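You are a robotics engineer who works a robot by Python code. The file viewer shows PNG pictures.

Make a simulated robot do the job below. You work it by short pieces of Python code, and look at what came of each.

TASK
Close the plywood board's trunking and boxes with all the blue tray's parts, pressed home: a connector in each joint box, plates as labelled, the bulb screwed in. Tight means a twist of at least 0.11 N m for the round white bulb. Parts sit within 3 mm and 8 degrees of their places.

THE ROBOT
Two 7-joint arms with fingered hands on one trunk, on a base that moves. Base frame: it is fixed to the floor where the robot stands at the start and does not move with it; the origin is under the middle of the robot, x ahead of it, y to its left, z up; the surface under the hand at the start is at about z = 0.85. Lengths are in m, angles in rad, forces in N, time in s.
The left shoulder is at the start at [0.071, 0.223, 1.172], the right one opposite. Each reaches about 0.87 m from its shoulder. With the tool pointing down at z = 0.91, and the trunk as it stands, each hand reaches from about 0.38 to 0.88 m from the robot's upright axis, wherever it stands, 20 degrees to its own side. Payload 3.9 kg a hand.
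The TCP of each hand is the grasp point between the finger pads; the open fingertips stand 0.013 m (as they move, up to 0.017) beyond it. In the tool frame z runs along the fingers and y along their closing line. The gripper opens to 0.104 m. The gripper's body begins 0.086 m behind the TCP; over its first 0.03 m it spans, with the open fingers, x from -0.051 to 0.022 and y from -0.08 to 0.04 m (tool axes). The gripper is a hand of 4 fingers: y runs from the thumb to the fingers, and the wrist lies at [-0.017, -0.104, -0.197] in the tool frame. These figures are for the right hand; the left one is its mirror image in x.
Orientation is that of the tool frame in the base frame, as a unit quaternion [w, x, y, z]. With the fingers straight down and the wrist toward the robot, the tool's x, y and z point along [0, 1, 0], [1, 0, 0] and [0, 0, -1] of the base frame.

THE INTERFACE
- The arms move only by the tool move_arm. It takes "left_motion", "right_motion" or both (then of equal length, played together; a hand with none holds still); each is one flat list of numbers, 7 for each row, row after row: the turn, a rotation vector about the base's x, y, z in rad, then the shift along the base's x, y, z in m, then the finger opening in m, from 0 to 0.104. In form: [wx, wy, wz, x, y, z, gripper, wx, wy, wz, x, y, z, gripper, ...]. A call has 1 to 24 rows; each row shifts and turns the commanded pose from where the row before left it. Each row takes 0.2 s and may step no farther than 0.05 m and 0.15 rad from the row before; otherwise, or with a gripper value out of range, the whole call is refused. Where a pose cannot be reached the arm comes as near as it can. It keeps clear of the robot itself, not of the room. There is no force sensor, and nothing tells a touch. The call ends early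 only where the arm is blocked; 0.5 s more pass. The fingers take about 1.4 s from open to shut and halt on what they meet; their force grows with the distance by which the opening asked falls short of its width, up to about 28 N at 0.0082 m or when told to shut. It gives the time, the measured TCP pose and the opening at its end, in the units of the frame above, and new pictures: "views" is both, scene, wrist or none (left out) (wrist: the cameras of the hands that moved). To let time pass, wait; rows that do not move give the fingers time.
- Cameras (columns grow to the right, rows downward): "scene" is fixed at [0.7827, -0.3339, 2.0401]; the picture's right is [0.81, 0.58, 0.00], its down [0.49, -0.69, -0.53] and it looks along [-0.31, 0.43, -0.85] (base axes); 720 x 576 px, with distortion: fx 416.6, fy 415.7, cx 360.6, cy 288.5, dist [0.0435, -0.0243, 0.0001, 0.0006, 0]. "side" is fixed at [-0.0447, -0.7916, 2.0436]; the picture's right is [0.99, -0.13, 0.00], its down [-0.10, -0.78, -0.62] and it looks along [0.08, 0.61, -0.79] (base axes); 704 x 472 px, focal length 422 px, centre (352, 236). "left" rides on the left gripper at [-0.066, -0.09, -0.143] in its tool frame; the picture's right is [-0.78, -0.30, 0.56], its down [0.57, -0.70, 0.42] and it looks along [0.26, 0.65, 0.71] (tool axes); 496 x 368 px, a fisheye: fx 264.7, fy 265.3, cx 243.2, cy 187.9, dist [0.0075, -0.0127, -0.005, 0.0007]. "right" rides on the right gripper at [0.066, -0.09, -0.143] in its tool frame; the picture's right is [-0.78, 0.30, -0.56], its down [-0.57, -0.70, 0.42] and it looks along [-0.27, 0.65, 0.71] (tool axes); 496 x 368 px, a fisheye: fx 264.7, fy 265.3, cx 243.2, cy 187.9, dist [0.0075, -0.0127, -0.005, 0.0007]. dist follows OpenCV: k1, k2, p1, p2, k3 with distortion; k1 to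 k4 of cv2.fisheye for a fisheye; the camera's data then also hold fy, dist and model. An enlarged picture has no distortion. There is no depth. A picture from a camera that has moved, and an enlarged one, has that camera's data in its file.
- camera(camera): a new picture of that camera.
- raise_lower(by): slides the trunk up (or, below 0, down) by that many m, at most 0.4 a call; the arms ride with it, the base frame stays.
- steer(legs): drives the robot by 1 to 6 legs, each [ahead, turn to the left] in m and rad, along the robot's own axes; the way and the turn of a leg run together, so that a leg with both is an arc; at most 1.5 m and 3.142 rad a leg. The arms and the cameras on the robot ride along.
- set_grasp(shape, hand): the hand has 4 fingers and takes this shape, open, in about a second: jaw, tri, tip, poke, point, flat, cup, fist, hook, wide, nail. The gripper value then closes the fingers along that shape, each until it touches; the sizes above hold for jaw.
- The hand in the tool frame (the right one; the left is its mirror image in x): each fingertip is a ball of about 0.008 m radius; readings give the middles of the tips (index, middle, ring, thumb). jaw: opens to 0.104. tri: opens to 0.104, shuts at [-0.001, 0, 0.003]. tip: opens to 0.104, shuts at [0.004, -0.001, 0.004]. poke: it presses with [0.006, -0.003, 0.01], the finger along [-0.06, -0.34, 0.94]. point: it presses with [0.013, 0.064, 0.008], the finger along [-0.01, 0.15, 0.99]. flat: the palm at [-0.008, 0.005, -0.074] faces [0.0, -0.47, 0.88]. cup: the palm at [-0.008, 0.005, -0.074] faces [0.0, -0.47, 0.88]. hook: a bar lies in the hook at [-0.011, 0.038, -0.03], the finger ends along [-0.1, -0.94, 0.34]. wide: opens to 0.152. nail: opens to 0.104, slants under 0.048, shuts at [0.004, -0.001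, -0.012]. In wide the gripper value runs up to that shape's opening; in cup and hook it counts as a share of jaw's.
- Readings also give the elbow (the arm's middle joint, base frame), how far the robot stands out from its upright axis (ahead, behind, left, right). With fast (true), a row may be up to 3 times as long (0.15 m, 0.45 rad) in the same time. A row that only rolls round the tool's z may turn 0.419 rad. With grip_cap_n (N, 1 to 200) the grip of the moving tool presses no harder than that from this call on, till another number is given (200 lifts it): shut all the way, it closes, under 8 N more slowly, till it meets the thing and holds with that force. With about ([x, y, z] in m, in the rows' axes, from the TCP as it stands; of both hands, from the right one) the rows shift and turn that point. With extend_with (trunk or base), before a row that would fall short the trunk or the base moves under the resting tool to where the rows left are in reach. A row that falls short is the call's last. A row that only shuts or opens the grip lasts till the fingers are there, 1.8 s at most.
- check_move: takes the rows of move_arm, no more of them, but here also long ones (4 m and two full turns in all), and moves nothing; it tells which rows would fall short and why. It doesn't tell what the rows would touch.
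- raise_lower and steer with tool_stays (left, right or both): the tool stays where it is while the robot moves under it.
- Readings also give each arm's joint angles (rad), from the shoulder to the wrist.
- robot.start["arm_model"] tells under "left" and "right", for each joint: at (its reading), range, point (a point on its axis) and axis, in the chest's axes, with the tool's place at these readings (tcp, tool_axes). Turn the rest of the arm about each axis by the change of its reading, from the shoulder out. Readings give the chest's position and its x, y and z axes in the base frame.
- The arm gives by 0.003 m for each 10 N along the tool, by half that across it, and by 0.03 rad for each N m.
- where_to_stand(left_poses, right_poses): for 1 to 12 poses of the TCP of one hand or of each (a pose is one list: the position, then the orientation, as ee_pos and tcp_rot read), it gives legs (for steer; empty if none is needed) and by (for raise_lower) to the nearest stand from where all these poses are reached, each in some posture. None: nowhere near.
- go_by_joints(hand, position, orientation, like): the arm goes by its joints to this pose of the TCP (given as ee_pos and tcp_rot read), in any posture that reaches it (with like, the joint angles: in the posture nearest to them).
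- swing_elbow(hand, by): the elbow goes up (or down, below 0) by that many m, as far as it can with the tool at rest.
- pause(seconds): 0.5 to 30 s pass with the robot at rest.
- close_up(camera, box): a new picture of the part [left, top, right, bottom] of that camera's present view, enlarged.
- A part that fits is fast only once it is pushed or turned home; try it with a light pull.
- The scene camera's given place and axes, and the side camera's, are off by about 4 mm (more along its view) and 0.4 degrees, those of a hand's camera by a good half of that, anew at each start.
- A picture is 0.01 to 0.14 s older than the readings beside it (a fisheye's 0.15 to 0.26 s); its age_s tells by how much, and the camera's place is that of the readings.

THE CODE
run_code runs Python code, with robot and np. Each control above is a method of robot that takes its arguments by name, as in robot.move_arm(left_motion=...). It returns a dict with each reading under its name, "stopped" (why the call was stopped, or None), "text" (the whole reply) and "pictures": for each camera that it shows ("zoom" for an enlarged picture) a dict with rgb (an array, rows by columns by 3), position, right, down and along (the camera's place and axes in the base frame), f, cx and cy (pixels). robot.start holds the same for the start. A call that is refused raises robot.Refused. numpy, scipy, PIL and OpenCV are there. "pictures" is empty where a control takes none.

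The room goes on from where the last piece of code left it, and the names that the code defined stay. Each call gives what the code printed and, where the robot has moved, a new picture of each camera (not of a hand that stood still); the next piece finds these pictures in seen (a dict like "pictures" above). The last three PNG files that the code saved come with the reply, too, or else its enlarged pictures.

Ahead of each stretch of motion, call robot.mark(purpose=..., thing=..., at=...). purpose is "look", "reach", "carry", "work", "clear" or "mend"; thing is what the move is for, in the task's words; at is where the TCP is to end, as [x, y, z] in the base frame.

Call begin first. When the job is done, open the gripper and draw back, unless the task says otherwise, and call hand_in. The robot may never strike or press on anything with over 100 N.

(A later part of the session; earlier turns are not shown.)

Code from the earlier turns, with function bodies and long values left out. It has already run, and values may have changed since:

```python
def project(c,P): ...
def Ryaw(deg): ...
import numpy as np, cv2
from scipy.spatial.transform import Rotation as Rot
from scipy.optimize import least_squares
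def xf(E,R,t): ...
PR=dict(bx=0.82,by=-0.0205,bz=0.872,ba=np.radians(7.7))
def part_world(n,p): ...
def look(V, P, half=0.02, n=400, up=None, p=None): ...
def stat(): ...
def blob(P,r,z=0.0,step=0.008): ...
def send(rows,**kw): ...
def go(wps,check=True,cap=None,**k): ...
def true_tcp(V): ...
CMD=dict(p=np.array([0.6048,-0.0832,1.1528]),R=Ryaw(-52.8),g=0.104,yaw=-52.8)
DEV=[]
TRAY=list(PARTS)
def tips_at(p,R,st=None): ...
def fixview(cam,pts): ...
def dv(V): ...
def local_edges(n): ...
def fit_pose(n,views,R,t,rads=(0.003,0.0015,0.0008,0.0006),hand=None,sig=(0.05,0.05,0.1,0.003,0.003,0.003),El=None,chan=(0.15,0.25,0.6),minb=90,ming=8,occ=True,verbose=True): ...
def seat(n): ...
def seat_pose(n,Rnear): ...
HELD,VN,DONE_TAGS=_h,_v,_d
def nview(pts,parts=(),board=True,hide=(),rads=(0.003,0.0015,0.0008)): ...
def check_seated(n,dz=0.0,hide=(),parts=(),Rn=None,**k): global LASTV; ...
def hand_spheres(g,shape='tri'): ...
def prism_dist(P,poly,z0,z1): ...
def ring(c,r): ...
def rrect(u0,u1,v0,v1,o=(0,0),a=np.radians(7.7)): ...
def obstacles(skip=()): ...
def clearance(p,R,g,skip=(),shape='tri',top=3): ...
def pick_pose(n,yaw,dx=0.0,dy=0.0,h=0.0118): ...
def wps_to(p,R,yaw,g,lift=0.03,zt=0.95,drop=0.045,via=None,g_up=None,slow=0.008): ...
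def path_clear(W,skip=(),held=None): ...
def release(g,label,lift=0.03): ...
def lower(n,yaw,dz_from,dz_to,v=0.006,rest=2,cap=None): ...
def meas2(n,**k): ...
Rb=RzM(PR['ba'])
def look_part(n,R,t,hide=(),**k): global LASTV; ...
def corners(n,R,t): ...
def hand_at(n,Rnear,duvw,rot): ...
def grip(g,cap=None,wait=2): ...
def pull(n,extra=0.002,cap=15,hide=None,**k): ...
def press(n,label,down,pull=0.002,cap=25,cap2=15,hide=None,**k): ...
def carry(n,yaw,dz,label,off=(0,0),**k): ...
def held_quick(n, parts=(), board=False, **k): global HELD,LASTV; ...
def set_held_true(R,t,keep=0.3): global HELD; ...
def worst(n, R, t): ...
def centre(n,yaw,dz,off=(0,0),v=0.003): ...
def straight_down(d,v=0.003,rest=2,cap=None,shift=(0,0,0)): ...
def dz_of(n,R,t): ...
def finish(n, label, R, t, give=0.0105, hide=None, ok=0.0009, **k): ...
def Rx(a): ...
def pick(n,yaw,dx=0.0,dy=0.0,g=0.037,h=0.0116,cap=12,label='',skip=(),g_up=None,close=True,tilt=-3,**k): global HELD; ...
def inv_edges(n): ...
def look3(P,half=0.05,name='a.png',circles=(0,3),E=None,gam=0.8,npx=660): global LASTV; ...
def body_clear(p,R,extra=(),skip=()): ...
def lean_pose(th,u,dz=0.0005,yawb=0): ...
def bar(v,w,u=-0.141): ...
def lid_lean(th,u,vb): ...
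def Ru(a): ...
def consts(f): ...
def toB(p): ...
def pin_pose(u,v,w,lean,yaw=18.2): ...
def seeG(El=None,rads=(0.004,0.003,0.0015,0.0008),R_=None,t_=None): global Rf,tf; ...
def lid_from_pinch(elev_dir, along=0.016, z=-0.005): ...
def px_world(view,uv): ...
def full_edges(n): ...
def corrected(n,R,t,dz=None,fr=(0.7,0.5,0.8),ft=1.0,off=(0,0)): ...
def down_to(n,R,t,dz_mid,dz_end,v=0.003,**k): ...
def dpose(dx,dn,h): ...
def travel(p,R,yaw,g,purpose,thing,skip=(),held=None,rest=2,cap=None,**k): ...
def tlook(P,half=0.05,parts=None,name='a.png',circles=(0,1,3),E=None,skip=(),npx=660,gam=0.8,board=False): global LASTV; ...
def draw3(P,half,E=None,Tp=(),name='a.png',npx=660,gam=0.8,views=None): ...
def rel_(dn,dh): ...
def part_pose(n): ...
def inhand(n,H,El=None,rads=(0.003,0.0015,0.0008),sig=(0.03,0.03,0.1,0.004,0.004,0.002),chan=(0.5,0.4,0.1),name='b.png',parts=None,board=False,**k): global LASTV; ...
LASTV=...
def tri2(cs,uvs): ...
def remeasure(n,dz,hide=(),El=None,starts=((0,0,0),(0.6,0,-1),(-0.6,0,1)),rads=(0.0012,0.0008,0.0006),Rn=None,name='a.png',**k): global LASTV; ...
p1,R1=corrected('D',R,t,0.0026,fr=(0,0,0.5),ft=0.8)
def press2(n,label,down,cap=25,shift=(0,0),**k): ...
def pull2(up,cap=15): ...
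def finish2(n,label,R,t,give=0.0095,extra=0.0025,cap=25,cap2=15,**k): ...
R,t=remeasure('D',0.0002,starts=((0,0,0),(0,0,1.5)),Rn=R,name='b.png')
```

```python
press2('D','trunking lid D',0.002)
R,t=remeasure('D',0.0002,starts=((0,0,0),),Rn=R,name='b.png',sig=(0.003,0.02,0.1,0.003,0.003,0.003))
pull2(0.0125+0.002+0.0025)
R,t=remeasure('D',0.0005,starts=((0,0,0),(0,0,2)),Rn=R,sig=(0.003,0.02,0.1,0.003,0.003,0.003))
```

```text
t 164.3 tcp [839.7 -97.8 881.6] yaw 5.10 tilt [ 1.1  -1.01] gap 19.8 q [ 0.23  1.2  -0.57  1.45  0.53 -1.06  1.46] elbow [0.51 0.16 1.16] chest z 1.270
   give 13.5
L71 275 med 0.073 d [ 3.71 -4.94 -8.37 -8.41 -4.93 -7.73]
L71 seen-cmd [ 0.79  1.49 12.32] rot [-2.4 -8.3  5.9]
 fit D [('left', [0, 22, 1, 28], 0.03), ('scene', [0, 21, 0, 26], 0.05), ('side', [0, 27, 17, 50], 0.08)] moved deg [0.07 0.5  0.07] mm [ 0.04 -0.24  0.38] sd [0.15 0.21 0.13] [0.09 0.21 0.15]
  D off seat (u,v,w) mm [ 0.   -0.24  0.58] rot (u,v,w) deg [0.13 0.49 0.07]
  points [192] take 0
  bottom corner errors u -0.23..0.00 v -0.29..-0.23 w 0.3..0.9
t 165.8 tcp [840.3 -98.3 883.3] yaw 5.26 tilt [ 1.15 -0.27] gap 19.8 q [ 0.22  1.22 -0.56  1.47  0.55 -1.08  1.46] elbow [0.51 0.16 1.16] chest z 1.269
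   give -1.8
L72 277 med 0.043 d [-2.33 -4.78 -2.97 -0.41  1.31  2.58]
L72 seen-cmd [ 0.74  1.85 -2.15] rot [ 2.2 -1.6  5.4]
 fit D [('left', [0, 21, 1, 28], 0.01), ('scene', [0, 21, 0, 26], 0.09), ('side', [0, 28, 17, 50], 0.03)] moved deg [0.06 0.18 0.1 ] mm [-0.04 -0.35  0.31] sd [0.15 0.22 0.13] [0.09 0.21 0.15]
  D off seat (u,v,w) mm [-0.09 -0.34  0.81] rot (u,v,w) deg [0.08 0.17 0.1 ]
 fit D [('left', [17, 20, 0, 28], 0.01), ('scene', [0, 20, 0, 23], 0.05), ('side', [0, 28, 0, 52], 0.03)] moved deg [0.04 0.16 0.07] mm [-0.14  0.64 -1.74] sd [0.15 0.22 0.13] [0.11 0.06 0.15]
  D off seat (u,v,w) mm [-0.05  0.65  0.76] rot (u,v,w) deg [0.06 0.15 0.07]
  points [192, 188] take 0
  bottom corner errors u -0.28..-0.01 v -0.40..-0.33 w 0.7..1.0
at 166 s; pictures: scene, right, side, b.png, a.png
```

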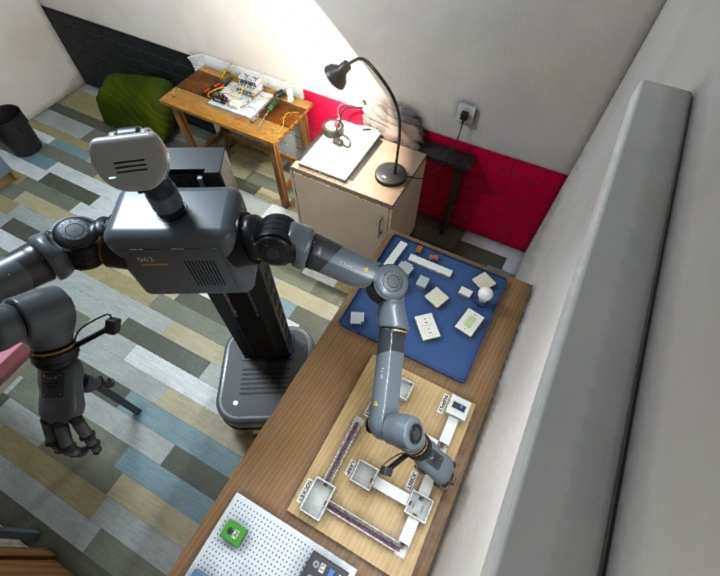

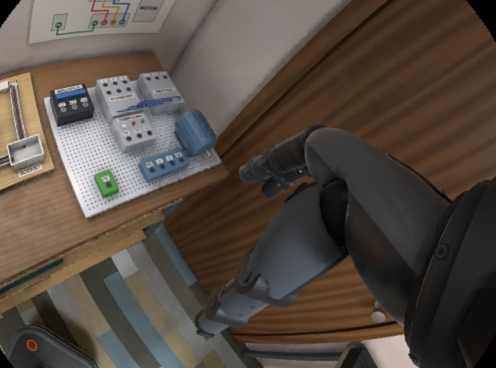

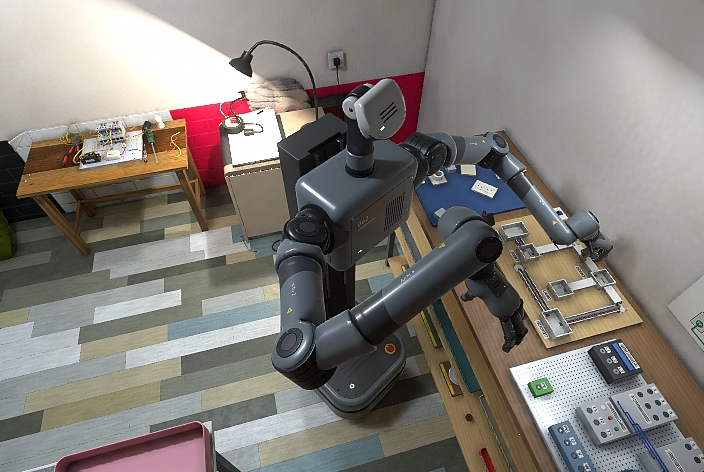

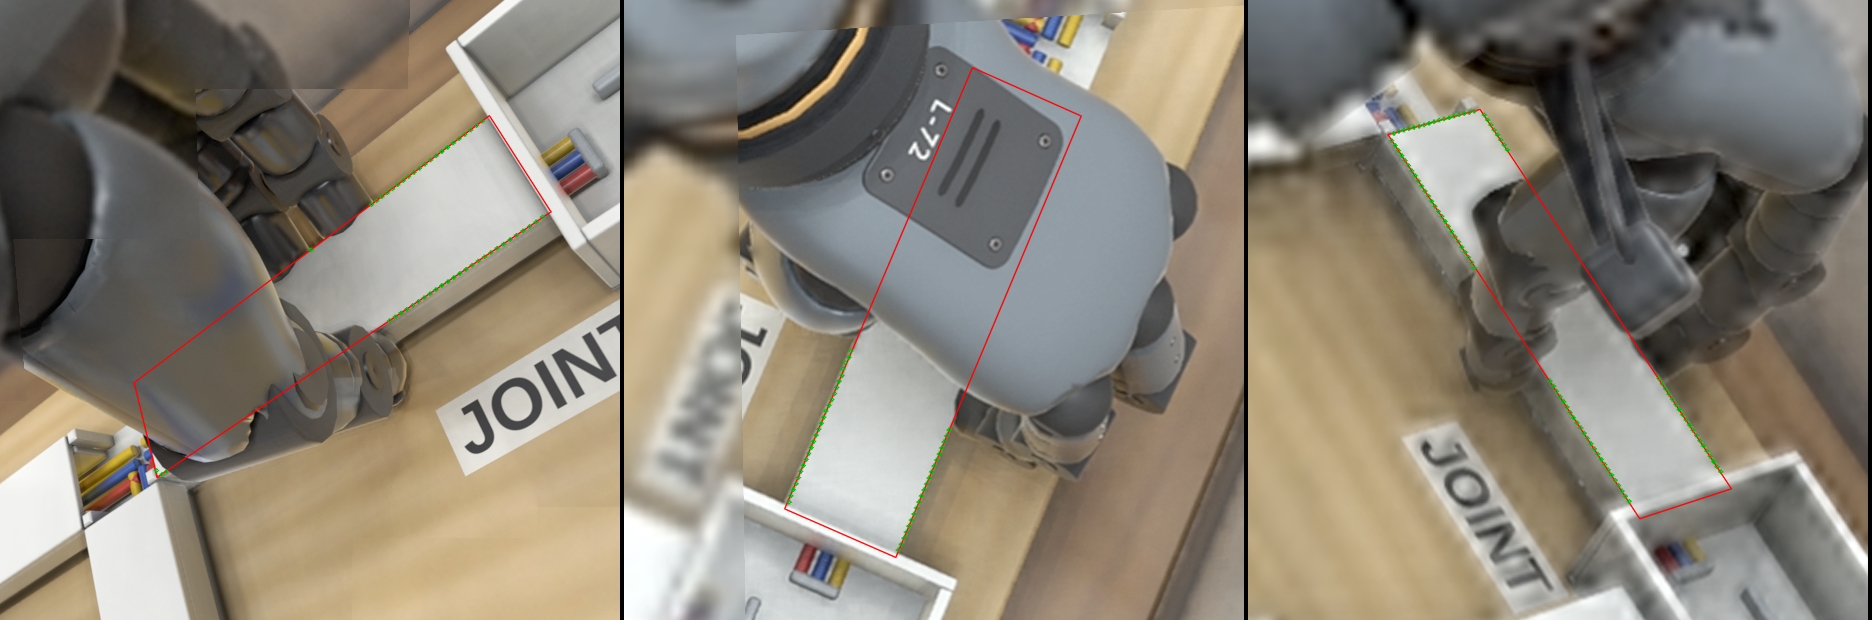

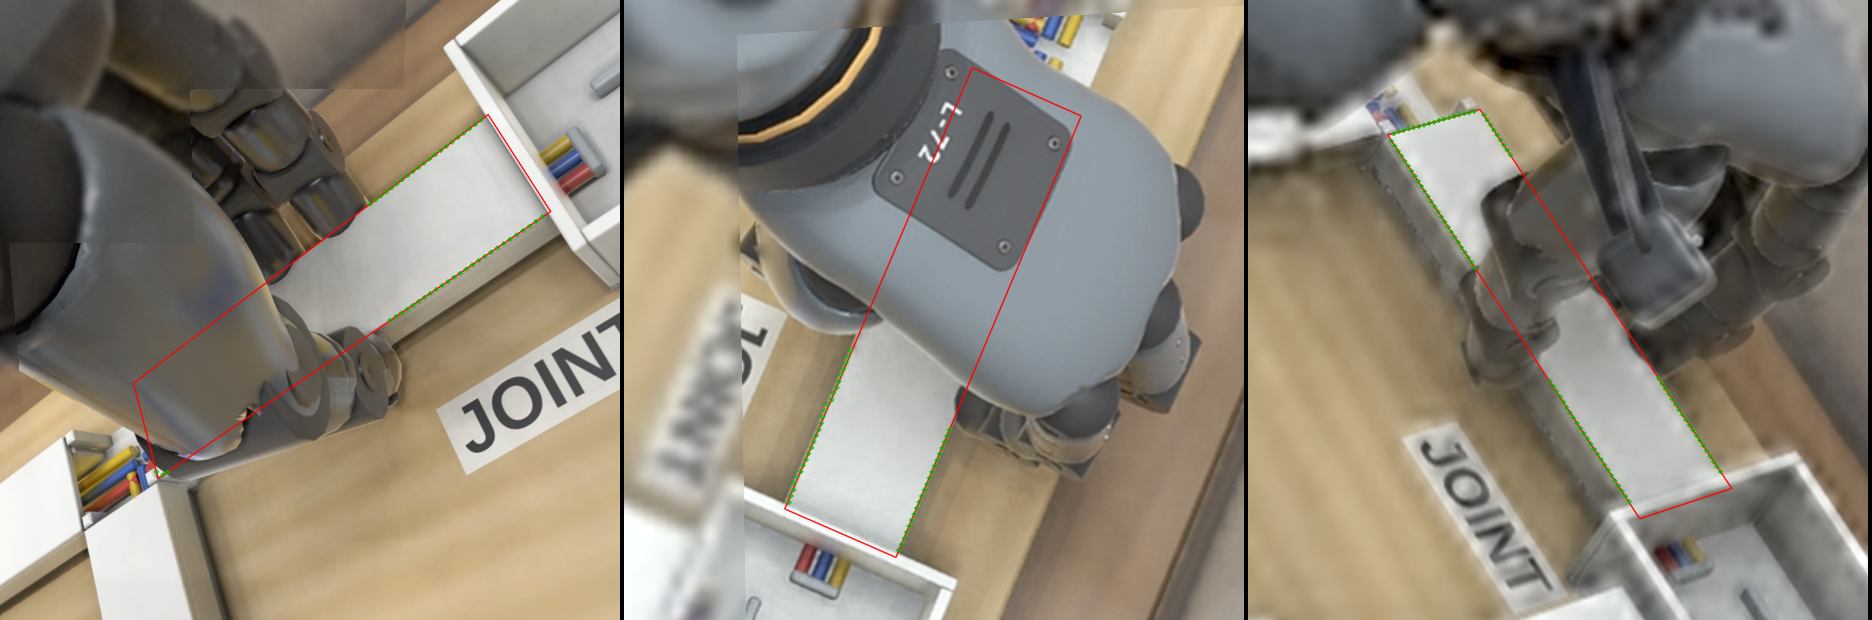

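```python
DONE_TAGS.append('D')
def fixlook(P,half,E=None,name='a.png',npx=660,gam=0.8):
    Vs=[fixview('scene',blob(P,half)),fixview('side',blob(P,half))]
    draw3(P,half,E,name=name,npx=npx,gam=gam,views=Vs); return Vs
P=np.array([PR['teeP.x'],PR['teeP.y'],PR['tz']+0.015])
fixlook(P,0.07,part_world('teeP',PR),npx=900)
print(np.round(np.array(local_edges('teeP'))[:,0]*1000,1).tolist(), seat('teeP'))
Rp,tp=part_pose('teeP'); print(tp)
def grip_pose(n,center,yaw_off,top_z):
    """center: local xy (mm) of the middle between the faces; yaw_off: hand yaw minus part angle; top_z: tool z of the part's top (mm)"""
    Rp,tp=part_pose(n); yaw=np.degrees(PR[n+'.a'])+yaw_off; R=Ryaw(yaw)
    return tp+Rp@np.array([center[0],center[1],0])/1000+R@np.array([-0.0007,0.0007,-top_z/1000]),R,yaw
for g_ in (0.050,0.052,0.056):
    p_,R_,y_=grip_pose('teeP',(4,0),-180,1.7); print(y_,g_,clearance(p_,R_,g_,skip=('teeP',)))
```

```text
[[25.0, -16.9, 0.0], [25.0, 16.9, 0.0], [16.9, 16.9, 0.0], [16.9, 25.0, 0.0], [-16.9, 25.0, 0.0], [-16.9, -25.0, 0.0], [16.9, -25.0, 0.0], [16.9, -16.9, 0.0]] (0, 0, 0.01877835460085348, 180, 360)
[0.4323 0.4249 0.8728]
-90.99180026133642 0.05 [(1.9, 'holder'), (2.2, 'B'), (2.8, 'lampP')]
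-90.99180026133642 0.052 [(1.3, 'holder'), (1.6, 'B'), (1.9, 'lampP')]
-90.99180026133642 0.056 [(0.0, 'holder'), (0.2, 'lampP'), (0.5, 'B')]
at 166 s; pictures: a.png
```

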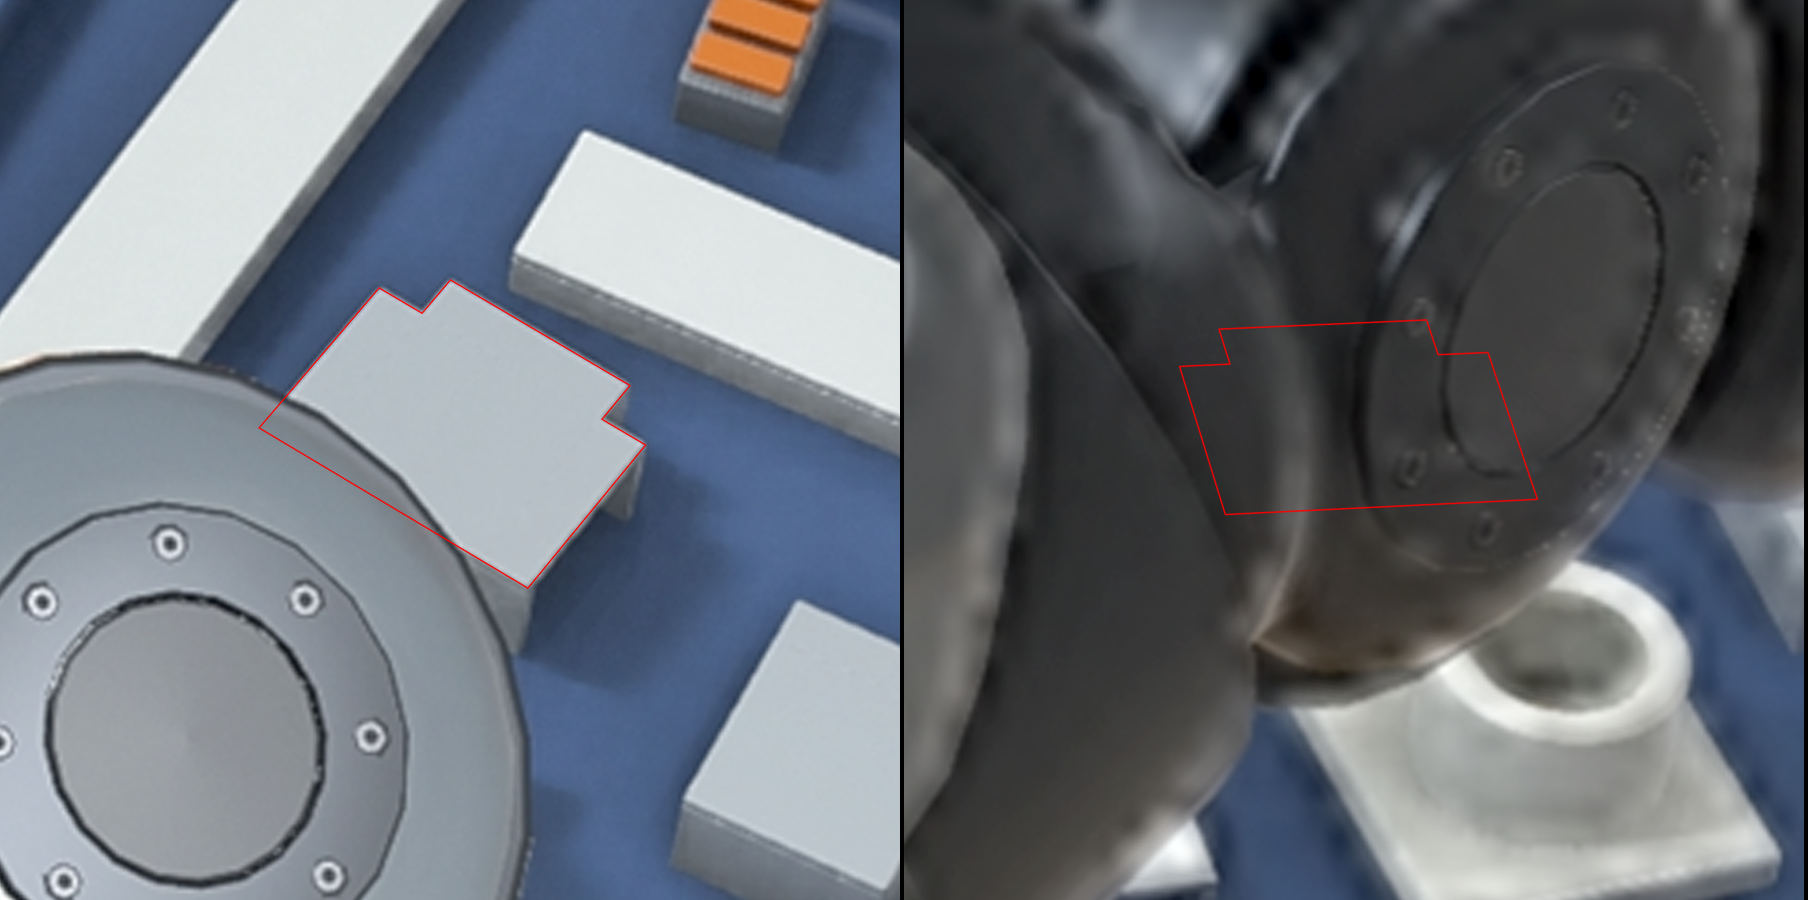

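```python
release(0.040,'trunking lid D')
pT,RT,yT=grip_pose('teeP',(4,0),-180,0.7)
travel(pT+np.array([0,0,0.016]),RT,yT,0.050,'reach','tee cover',skip=('teeP',),rest=3,zt=0.945,drop=0.035)
pt_,Rt_,Tp=tlook(pT,half=0.05,E=part_world('teeP',PR))
Rp,tp=part_pose('teeP'); print('tips in part',[np.round(Rp.T@(q-tp)*1000,1) for q in Tp[[0,1,3]]])
```

```text
rows 22 13 25 37 50 54 50 45 52 48 68 68 68 69 68 53 40 29 21 12 7:holder 6:holder 6:holder
t 172.5 tcp [431.8 430.6 888.2] yaw -90.80 tilt [ 0.11 -0.  ] gap 47.6 q [-1.01  0.38  1.19  1.5   1.66 -1.83 -1.96] elbow [0.18 0.32 1.14] chest z 1.269
   read-cmd [ 0.1  2.4 -1.3] dyaw 0.19
L73 188 med 0.060 d [-1.79  0.17 -3.    1.7   2.64 -1.78]
L73 seen-cmd [-0.22  3.51 -0.78] rot [0.7 1.5 3.1]
tips in part [array([-24.9,  10.8,  12.2]), array([-25.9,  -9.9,  11.1]), array([40.6,  0.7, 13.1])]
at 173 s; pictures: scene, left, side, a.png
```

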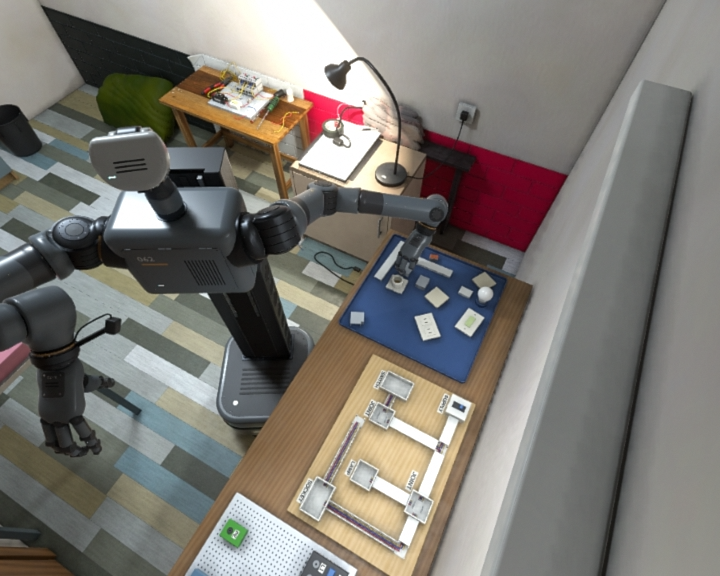

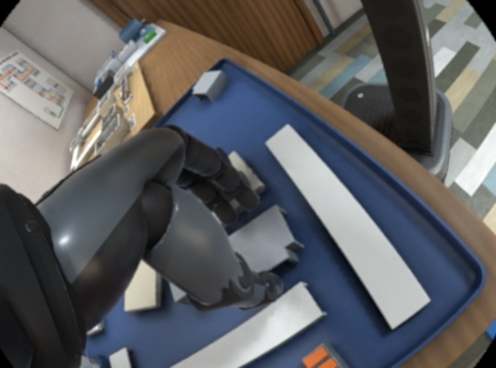

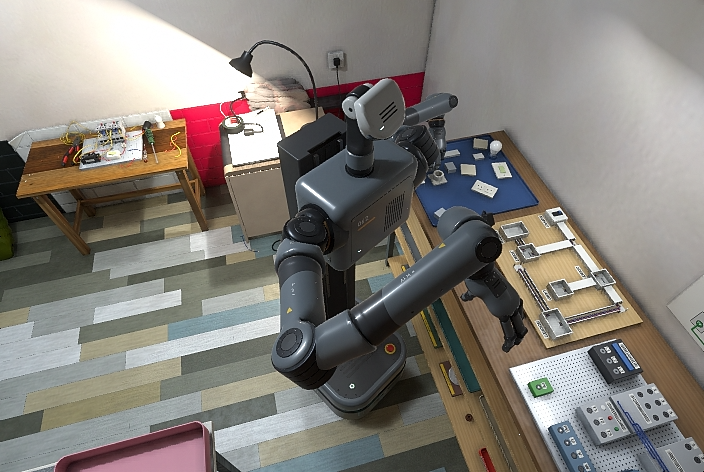

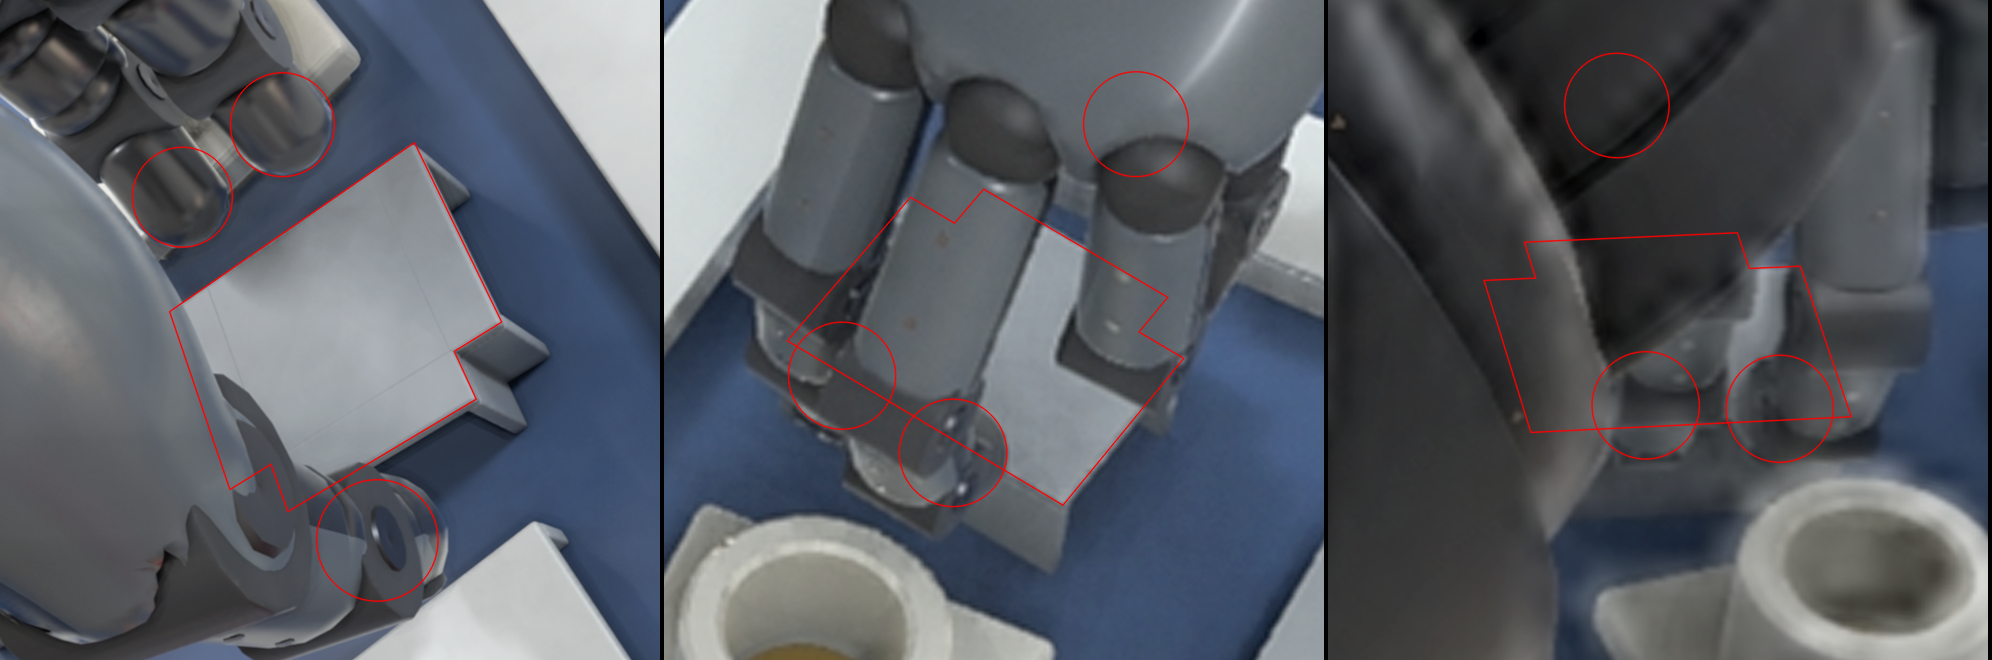

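```python
BIAS=np.array([0.0002,0.0022,-0.0008])
def settle_to(ptrue_goal,pt_now,R,g,first=0.3,v=0.005,rest=2):
    d=ptrue_goal-pt_now
    p1=CMD['p']+np.array([d[0],d[1],d[2]*first]); p2=CMD['p']+d
    go([(p1,R,g,v,CMD['yaw']),(p2,R,g,v,CMD['yaw'])],rest=rest,blend=False)
settle_to(pT,pt_,RT,0.050,first=0.2,rest=3)
pt_,Rt_,Tp=tlook(pT,half=0.05,E=part_world('teeP',PR))
print('tips in part',[np.round(Rp.T@(q-tp)*1000,1) for q in Tp[[0,1,3]]])
```

```text
t 174.0 tcp [431.6 427.5 874.4] yaw -90.80 tilt [ 0.11 -0.  ] gap 50.3 q [-1.    0.37  1.17  1.49  1.64 -1.8  -1.98] elbow [0.18 0.32 1.14] chest z 1.269
   read-cmd [-0.3  2.8  0.1] dyaw 0.19
L74 172 med 0.070 d [-1.55  0.14 -3.23  1.08  2.5  -1.56]
L74 seen-cmd [ 0.23  3.08 -0.54] rot [0.5 1.7 3.1]
tips in part [array([-28.9,  10.1,  -2.7]), array([-30.6, -10.9,  -2.1]), array([36.7, -0. , -1.8])]
at 174 s; pictures: scene, left, side, a.png
```

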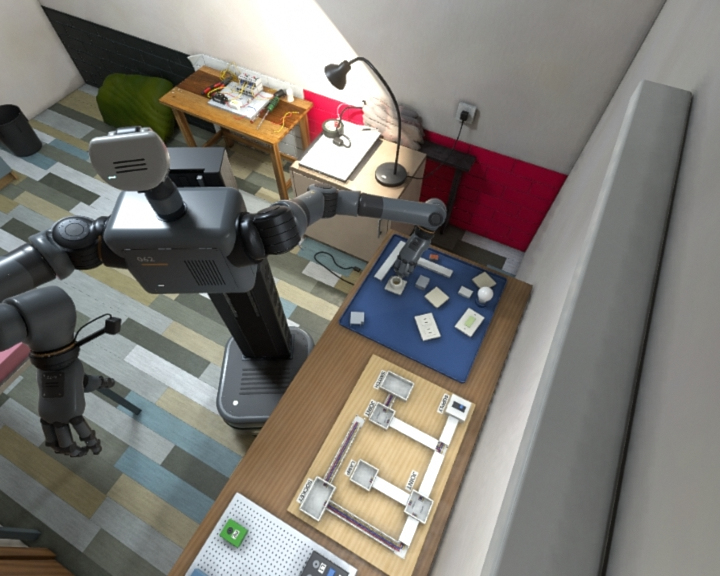

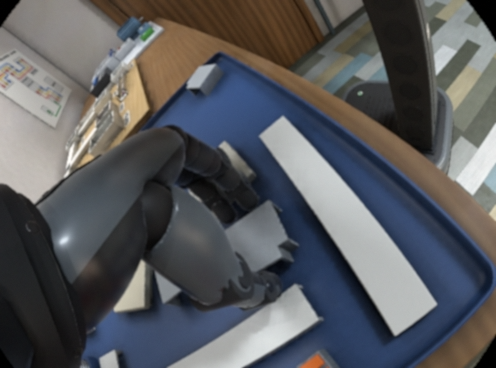

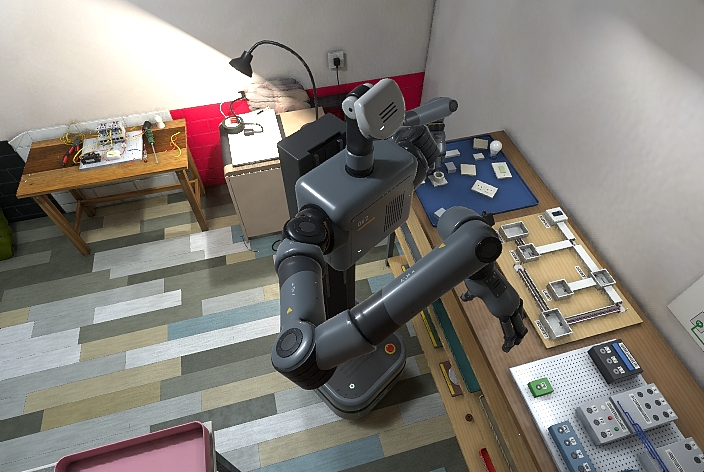

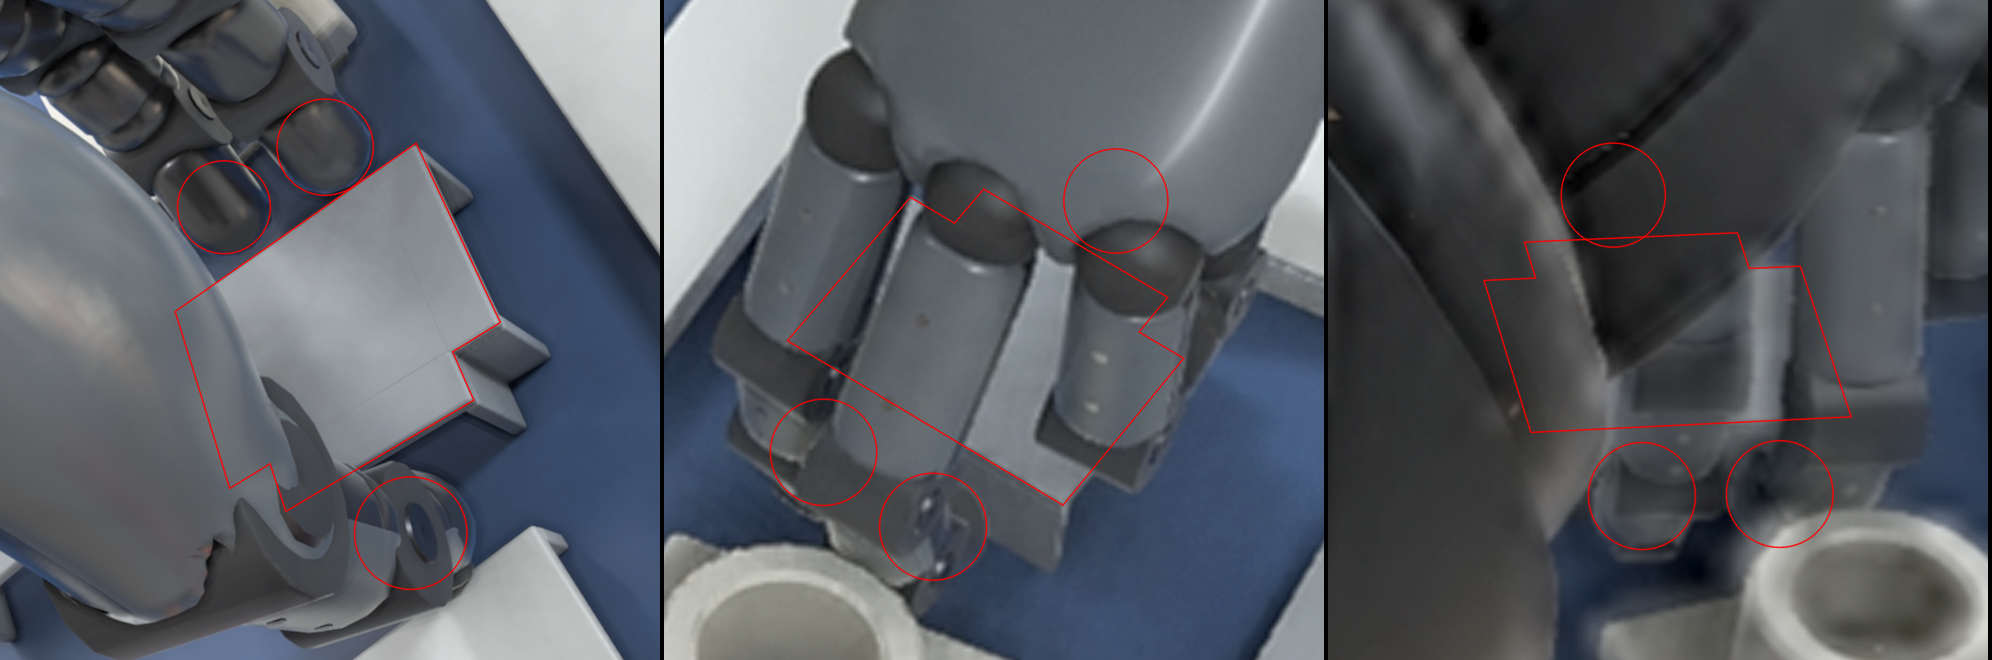

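```python
HELD=(Rt_.T@Rp,Rt_.T@(tp-pt_)); print(HELD[1]*1000)
grip(0.0,cap=8,wait=3)
TRAY.remove('teeP')
H2,R,t=inhand('teeP',HELD,occ=False)
pt_,Rt_=true_tcp(LASTV[0]); Tp=np.array(tips_at(pt_,Rt_)); print('tips in part',[np.round(R.T@(q-t)*1000,1) for q in Tp[[0,1,3]]], (t-tp)*1000)
```

```text
[0.2392 2.8737 0.9453]
t 175.7 tcp [431.6 427.5 874.5] yaw -90.80 tilt [ 0.11 -0.  ] gap 24.0 q [-1.    0.37  1.17  1.49  1.64 -1.8  -1.98] elbow [0.18 0.32 1.14] chest z 1.269
tips [[-7.6, 18.2, 3.5], [10.2, 20.1, 3.6], [29.6, -6.6, -54.5], [0.5, -20.3, 2.9]]
L75 157 med 0.081 d [-2.16  0.43 -3.25  1.1   2.39 -1.61]
L75 seen-cmd [ 0.13  3.04 -0.47] rot [1.1 1.7 3.3]
 fit teeP [('left', [0, 0, 4, 13, 0, 0, 0, 0], 0.02), ('scene', [0, 0, 0, 0, 0, 3, 0, 0], 0.04), ('side', [0, 0, 0, 0, 0, 0, 0, 0], None)] moved deg [-0.01 -0.23  5.94] mm [-1.65  0.63 -1.25] sd [1.68 1.7  0.68] [0.26 0.85 0.83]
  in hand [-1.42  2.26  2.2 ] change mm [-1.66 -0.61  1.25] deg [-0.02  0.22 -5.94]
tips in part [array([-15.2,   7.8,  -1.3]), array([-18.9,  -9.8,  -1.5]), array([22.3, -4.2, -0.7])] [-1.744   0.5963 -1.1856]
at 176 s; pictures: scene, left, side, b.png
```

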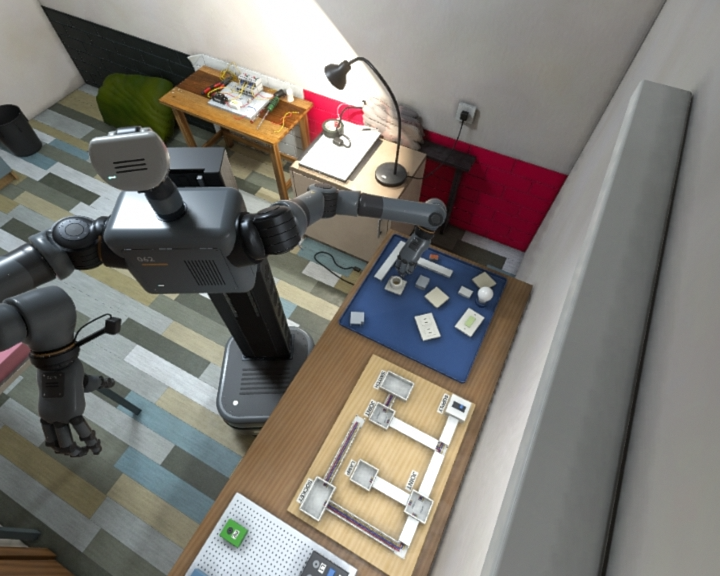

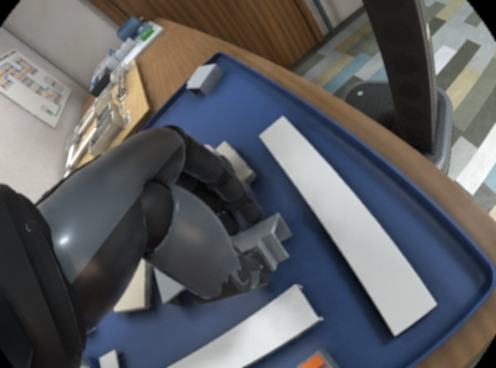

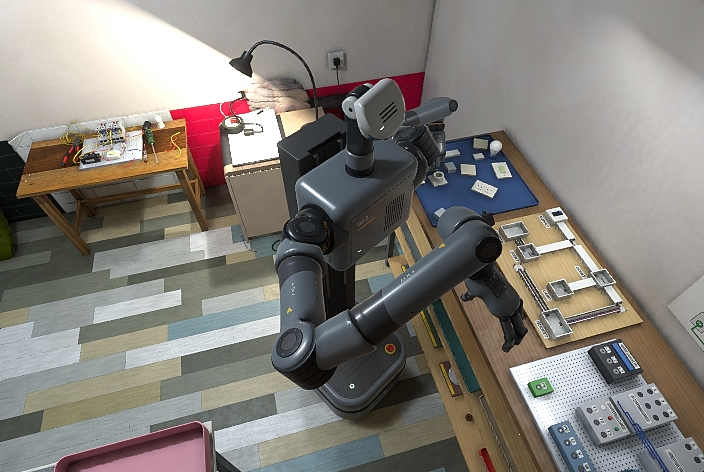

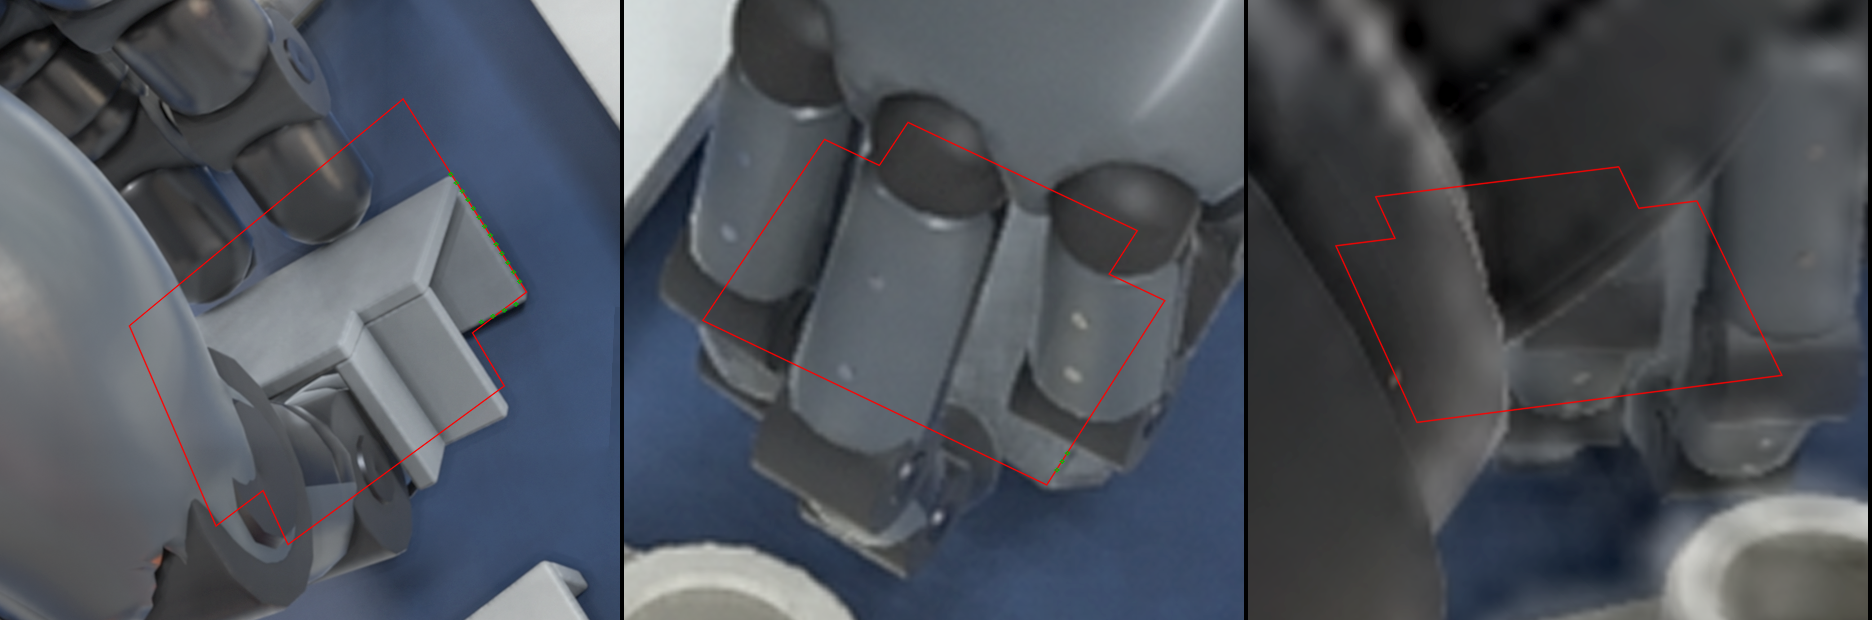

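```python
best=None
Lp=np.array(local_edges('teeP'))
for ang_ in (20,27,34,41):
  for sx in (0,0.004,0.008):
    piv=np.array([-0.0169,0,-0.0188]); Ry=Rot.from_rotvec([0,-np.radians(ang_),0]).as_matrix()
    R0_=Rp@Ry; t0_=tp+Rp@(piv-Ry@piv+np.array([sx,0,0]))
    R,t=fit_pose('teeP',LASTV[:1],R0_,t0_,hand=(pt_,Rt_),occ=False,chan=(0.5,0.4,0.1),rads=(0.003,0.0015,0.0008),minb=50,ming=4,verbose=False,sig=(0.05,0.05,0.05,0.003,0.003,0.003))
    n_=len(LASTV[0]['pobs'])
    if best is None or n_>best[0]: best=(n_,R,t,ang_,sx)
print(best[0],best[3:],np.degrees(Rot.from_matrix(Rp.T@best[1]).as_rotvec()),Rp.T@(best[2]-tp)*1000)
R,t=best[1:3]
E_=list(Lp)+[np.array([e[0],e[0]-[0,0,0.0188],e[2]]) for e in Lp]
draw3(t,0.04,xf(np.array(E_),R,t),Tp[[0,1,3]])
```

```text
23 (27, 0.008) [  1.3371 -34.883   -8.0956] [-1.1288  2.9332  4.7622]
at 176 s; pictures: a.png
```

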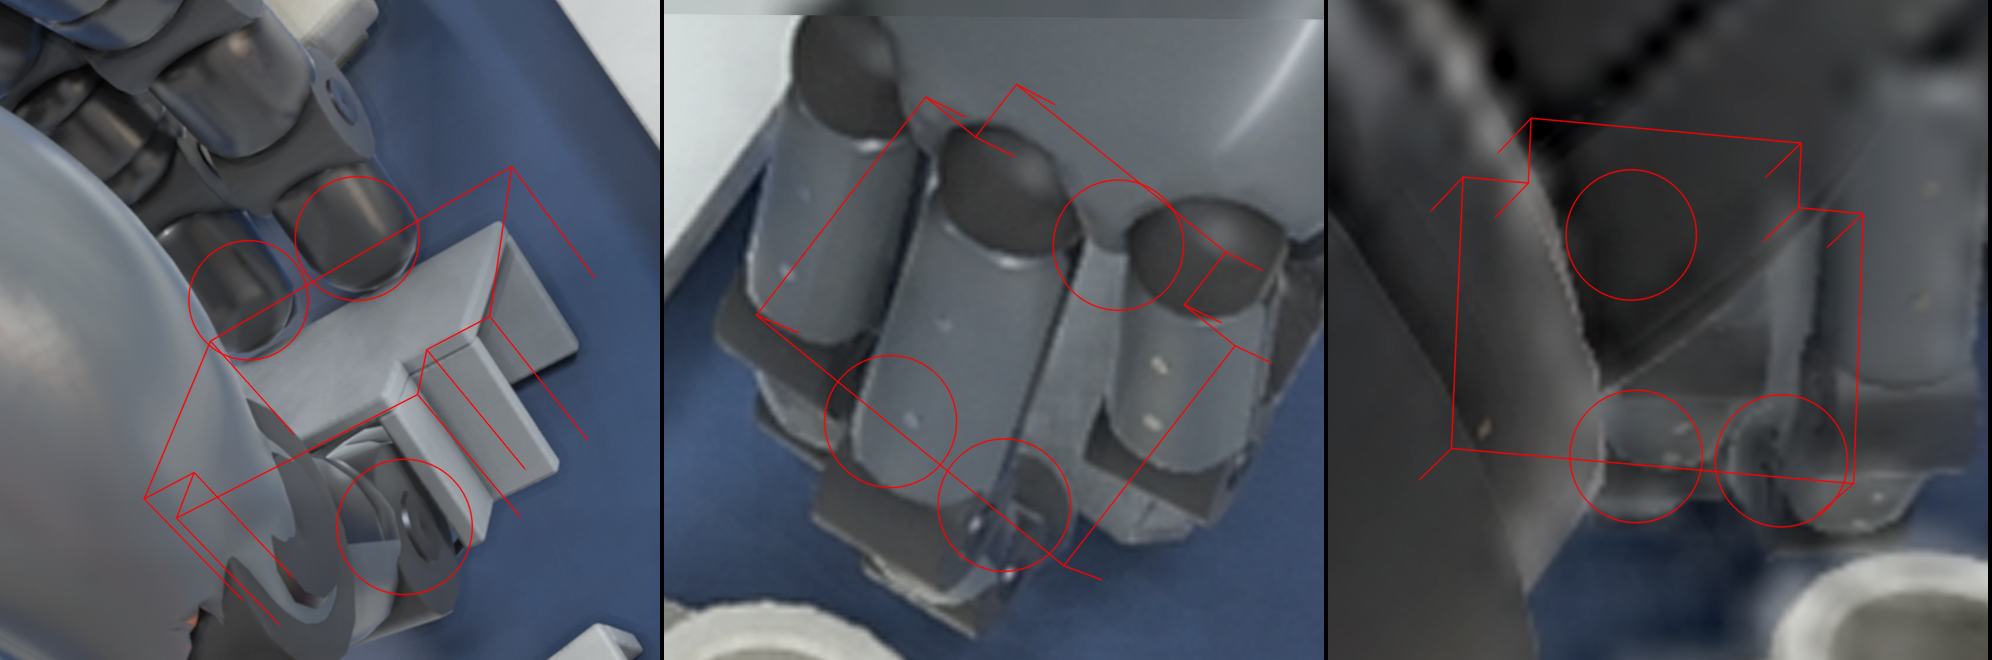

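```python
def pnp(cam,L,UV,R0_,t0_,extra=None):
    L=np.array(L)/1000.;UV=np.array(UV,float)
    def f(x):
        R=Rot.from_rotvec(x[:3]).as_matrix()@R0_; P=L@R.T+t0_+x[3:]
        r=(project(cam,P)-UV).ravel()
        return np.r_[r,extra(R,t0_+x[3:])] if extra else r
    s=least_squares(f,np.zeros(6)); x=s.x
    return Rot.from_rotvec(x[:3]).as_matrix()@R0_,t0_+x[3:],np.round(s.fun,1)
_,cam=look(LASTV[0],t,0.04,660)
L_=[(-16.9,25,0),(-16.9,25,-18.8),(16.9,25,0),(16.9,25,-18.8),(16.9,16.9,0),(16.9,16.9,-18.8),(25,16.9,0),(25,16.9,-18.8)]
UV_=[(499,222),(578,347),(475,336),(558,462),(405,366),(492,500),(390,392),(484,540)]
R,t,rr_=pnp(cam,L_,UV_,R,t); print(rr_)
print(np.degrees(Rot.from_matrix(Rp.T@R).as_rotvec()),Rp.T@(t-tp)*1000)
print([np.round(Rp.T@(R@np.array(c)/1000+t-tp)*1000,1) for c in [(-16.9,25,-18.8),(-16.9,-25,-18.8),(-16.9,25,0),(25,0,0),(1,0,-6)]])
print('tips in part',[np.round(R.T@(q-t)*1000,1) for q in Tp[[0,1,3]]])
draw3(t,0.04,xf(np.array(E_),R,t),Tp[[0,1,3]])
```

```text
[ 2.8  2.5 -2.5 -2.6 -5.8 -5.3 -0.4  8.4  0.2 -3.1  1.7 -0.9  2.5  3.7  1.5 -2.8]
[ -3.2082 -44.1139  -5.1583] [ 0.2541 -1.749   2.8563]
[array([  3.7,  22.6, -22.8]), array([ -1.3, -27.2, -22. ]), array([-9.3, 24.1, -9.4]), array([18.1, -3.3, 20.3]), array([ 5.1, -2.3, -0.7])]
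tips in part [array([-15.5,   8.1,   7.8]), array([-15.8,  -9.8,   7.5]), array([ 13. ,   4.1, -19.1])]
at 176 s; pictures: a.png
```

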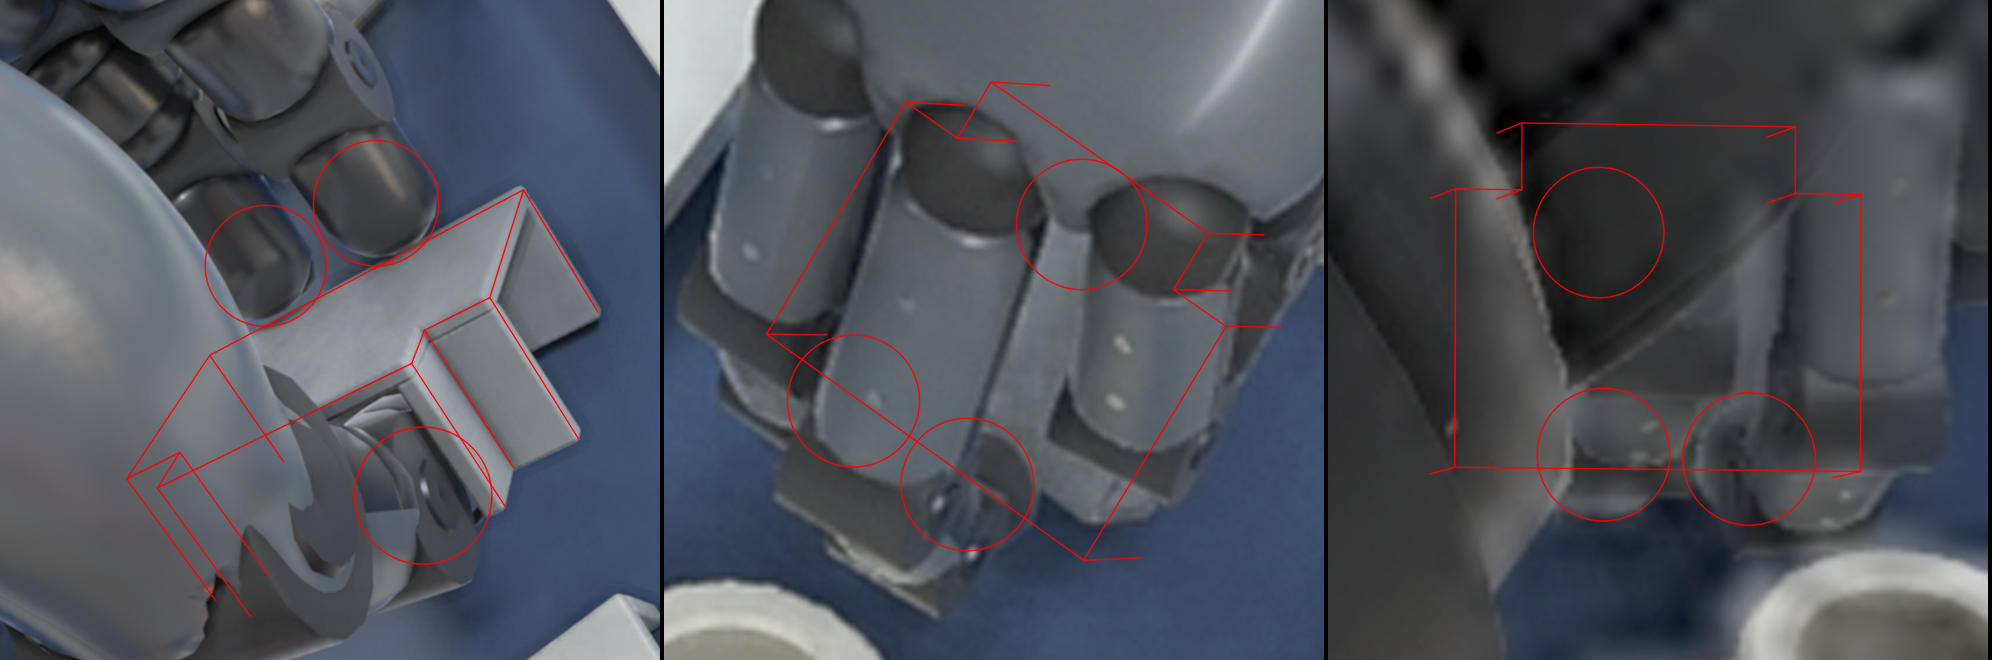

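```python
p0=CMD['p'].copy()
def L2W(x,y,z): return p0+Rp@np.array([x,y,z])/1000
robot.mark(purpose='mend',thing='tee cover that tipped up in the grip: let it back onto its feet',at=[float(x) for x in L2W(22,7,40)])
grip(0.050,wait=1)
go([(L2W(1,7,0),RT,0.050,0.004,yT),(L2W(12,8,3.5),RT,0.050,0.004,yT),(L2W(24,8,4.5),RT,0.050,0.005,yT),(L2W(22,8,42),RT,0.050,0.012,yT)],rest=3,blend=False)
pt_,Rt_,Tp=tlook(tp+Rp@np.array([0.02,0,0]),half=0.05,E=part_world('B',PR))
```

```text
t 176.9 tcp [431.6 427.5 874.5] yaw -90.80 tilt [ 0.11 -0.  ] gap 48.6 q [-1.    0.37  1.17  1.49  1.64 -1.8  -1.98] elbow [0.18 0.32 1.14] chest z 1.269
tips [[-10.5, 32.4, 4.5], [11.0, 33.1, 4.0], [30.0, -6.7, -54.3], [-0.4, -33.6, 3.0]]
t 179.8 tcp [425.2 450.1 914.4] yaw -90.80 tilt [ 0.11 -0.  ] gap 48.9 q [-1.05  0.4   1.24  1.48  1.69 -1.87 -1.98] elbow [0.18 0.33 1.16] chest z 1.269
   read-cmd [ 0.9  3.3 -1.9] dyaw 0.19
L76 137 med 0.072 d [-3.16  0.8  -3.14  1.72  3.19 -1.03]
L76 seen-cmd [ 0.27  3.4  -1.57] rot [2.1 1.6 3.7]
at 180 s; pictures: scene, left, side, a.png
```

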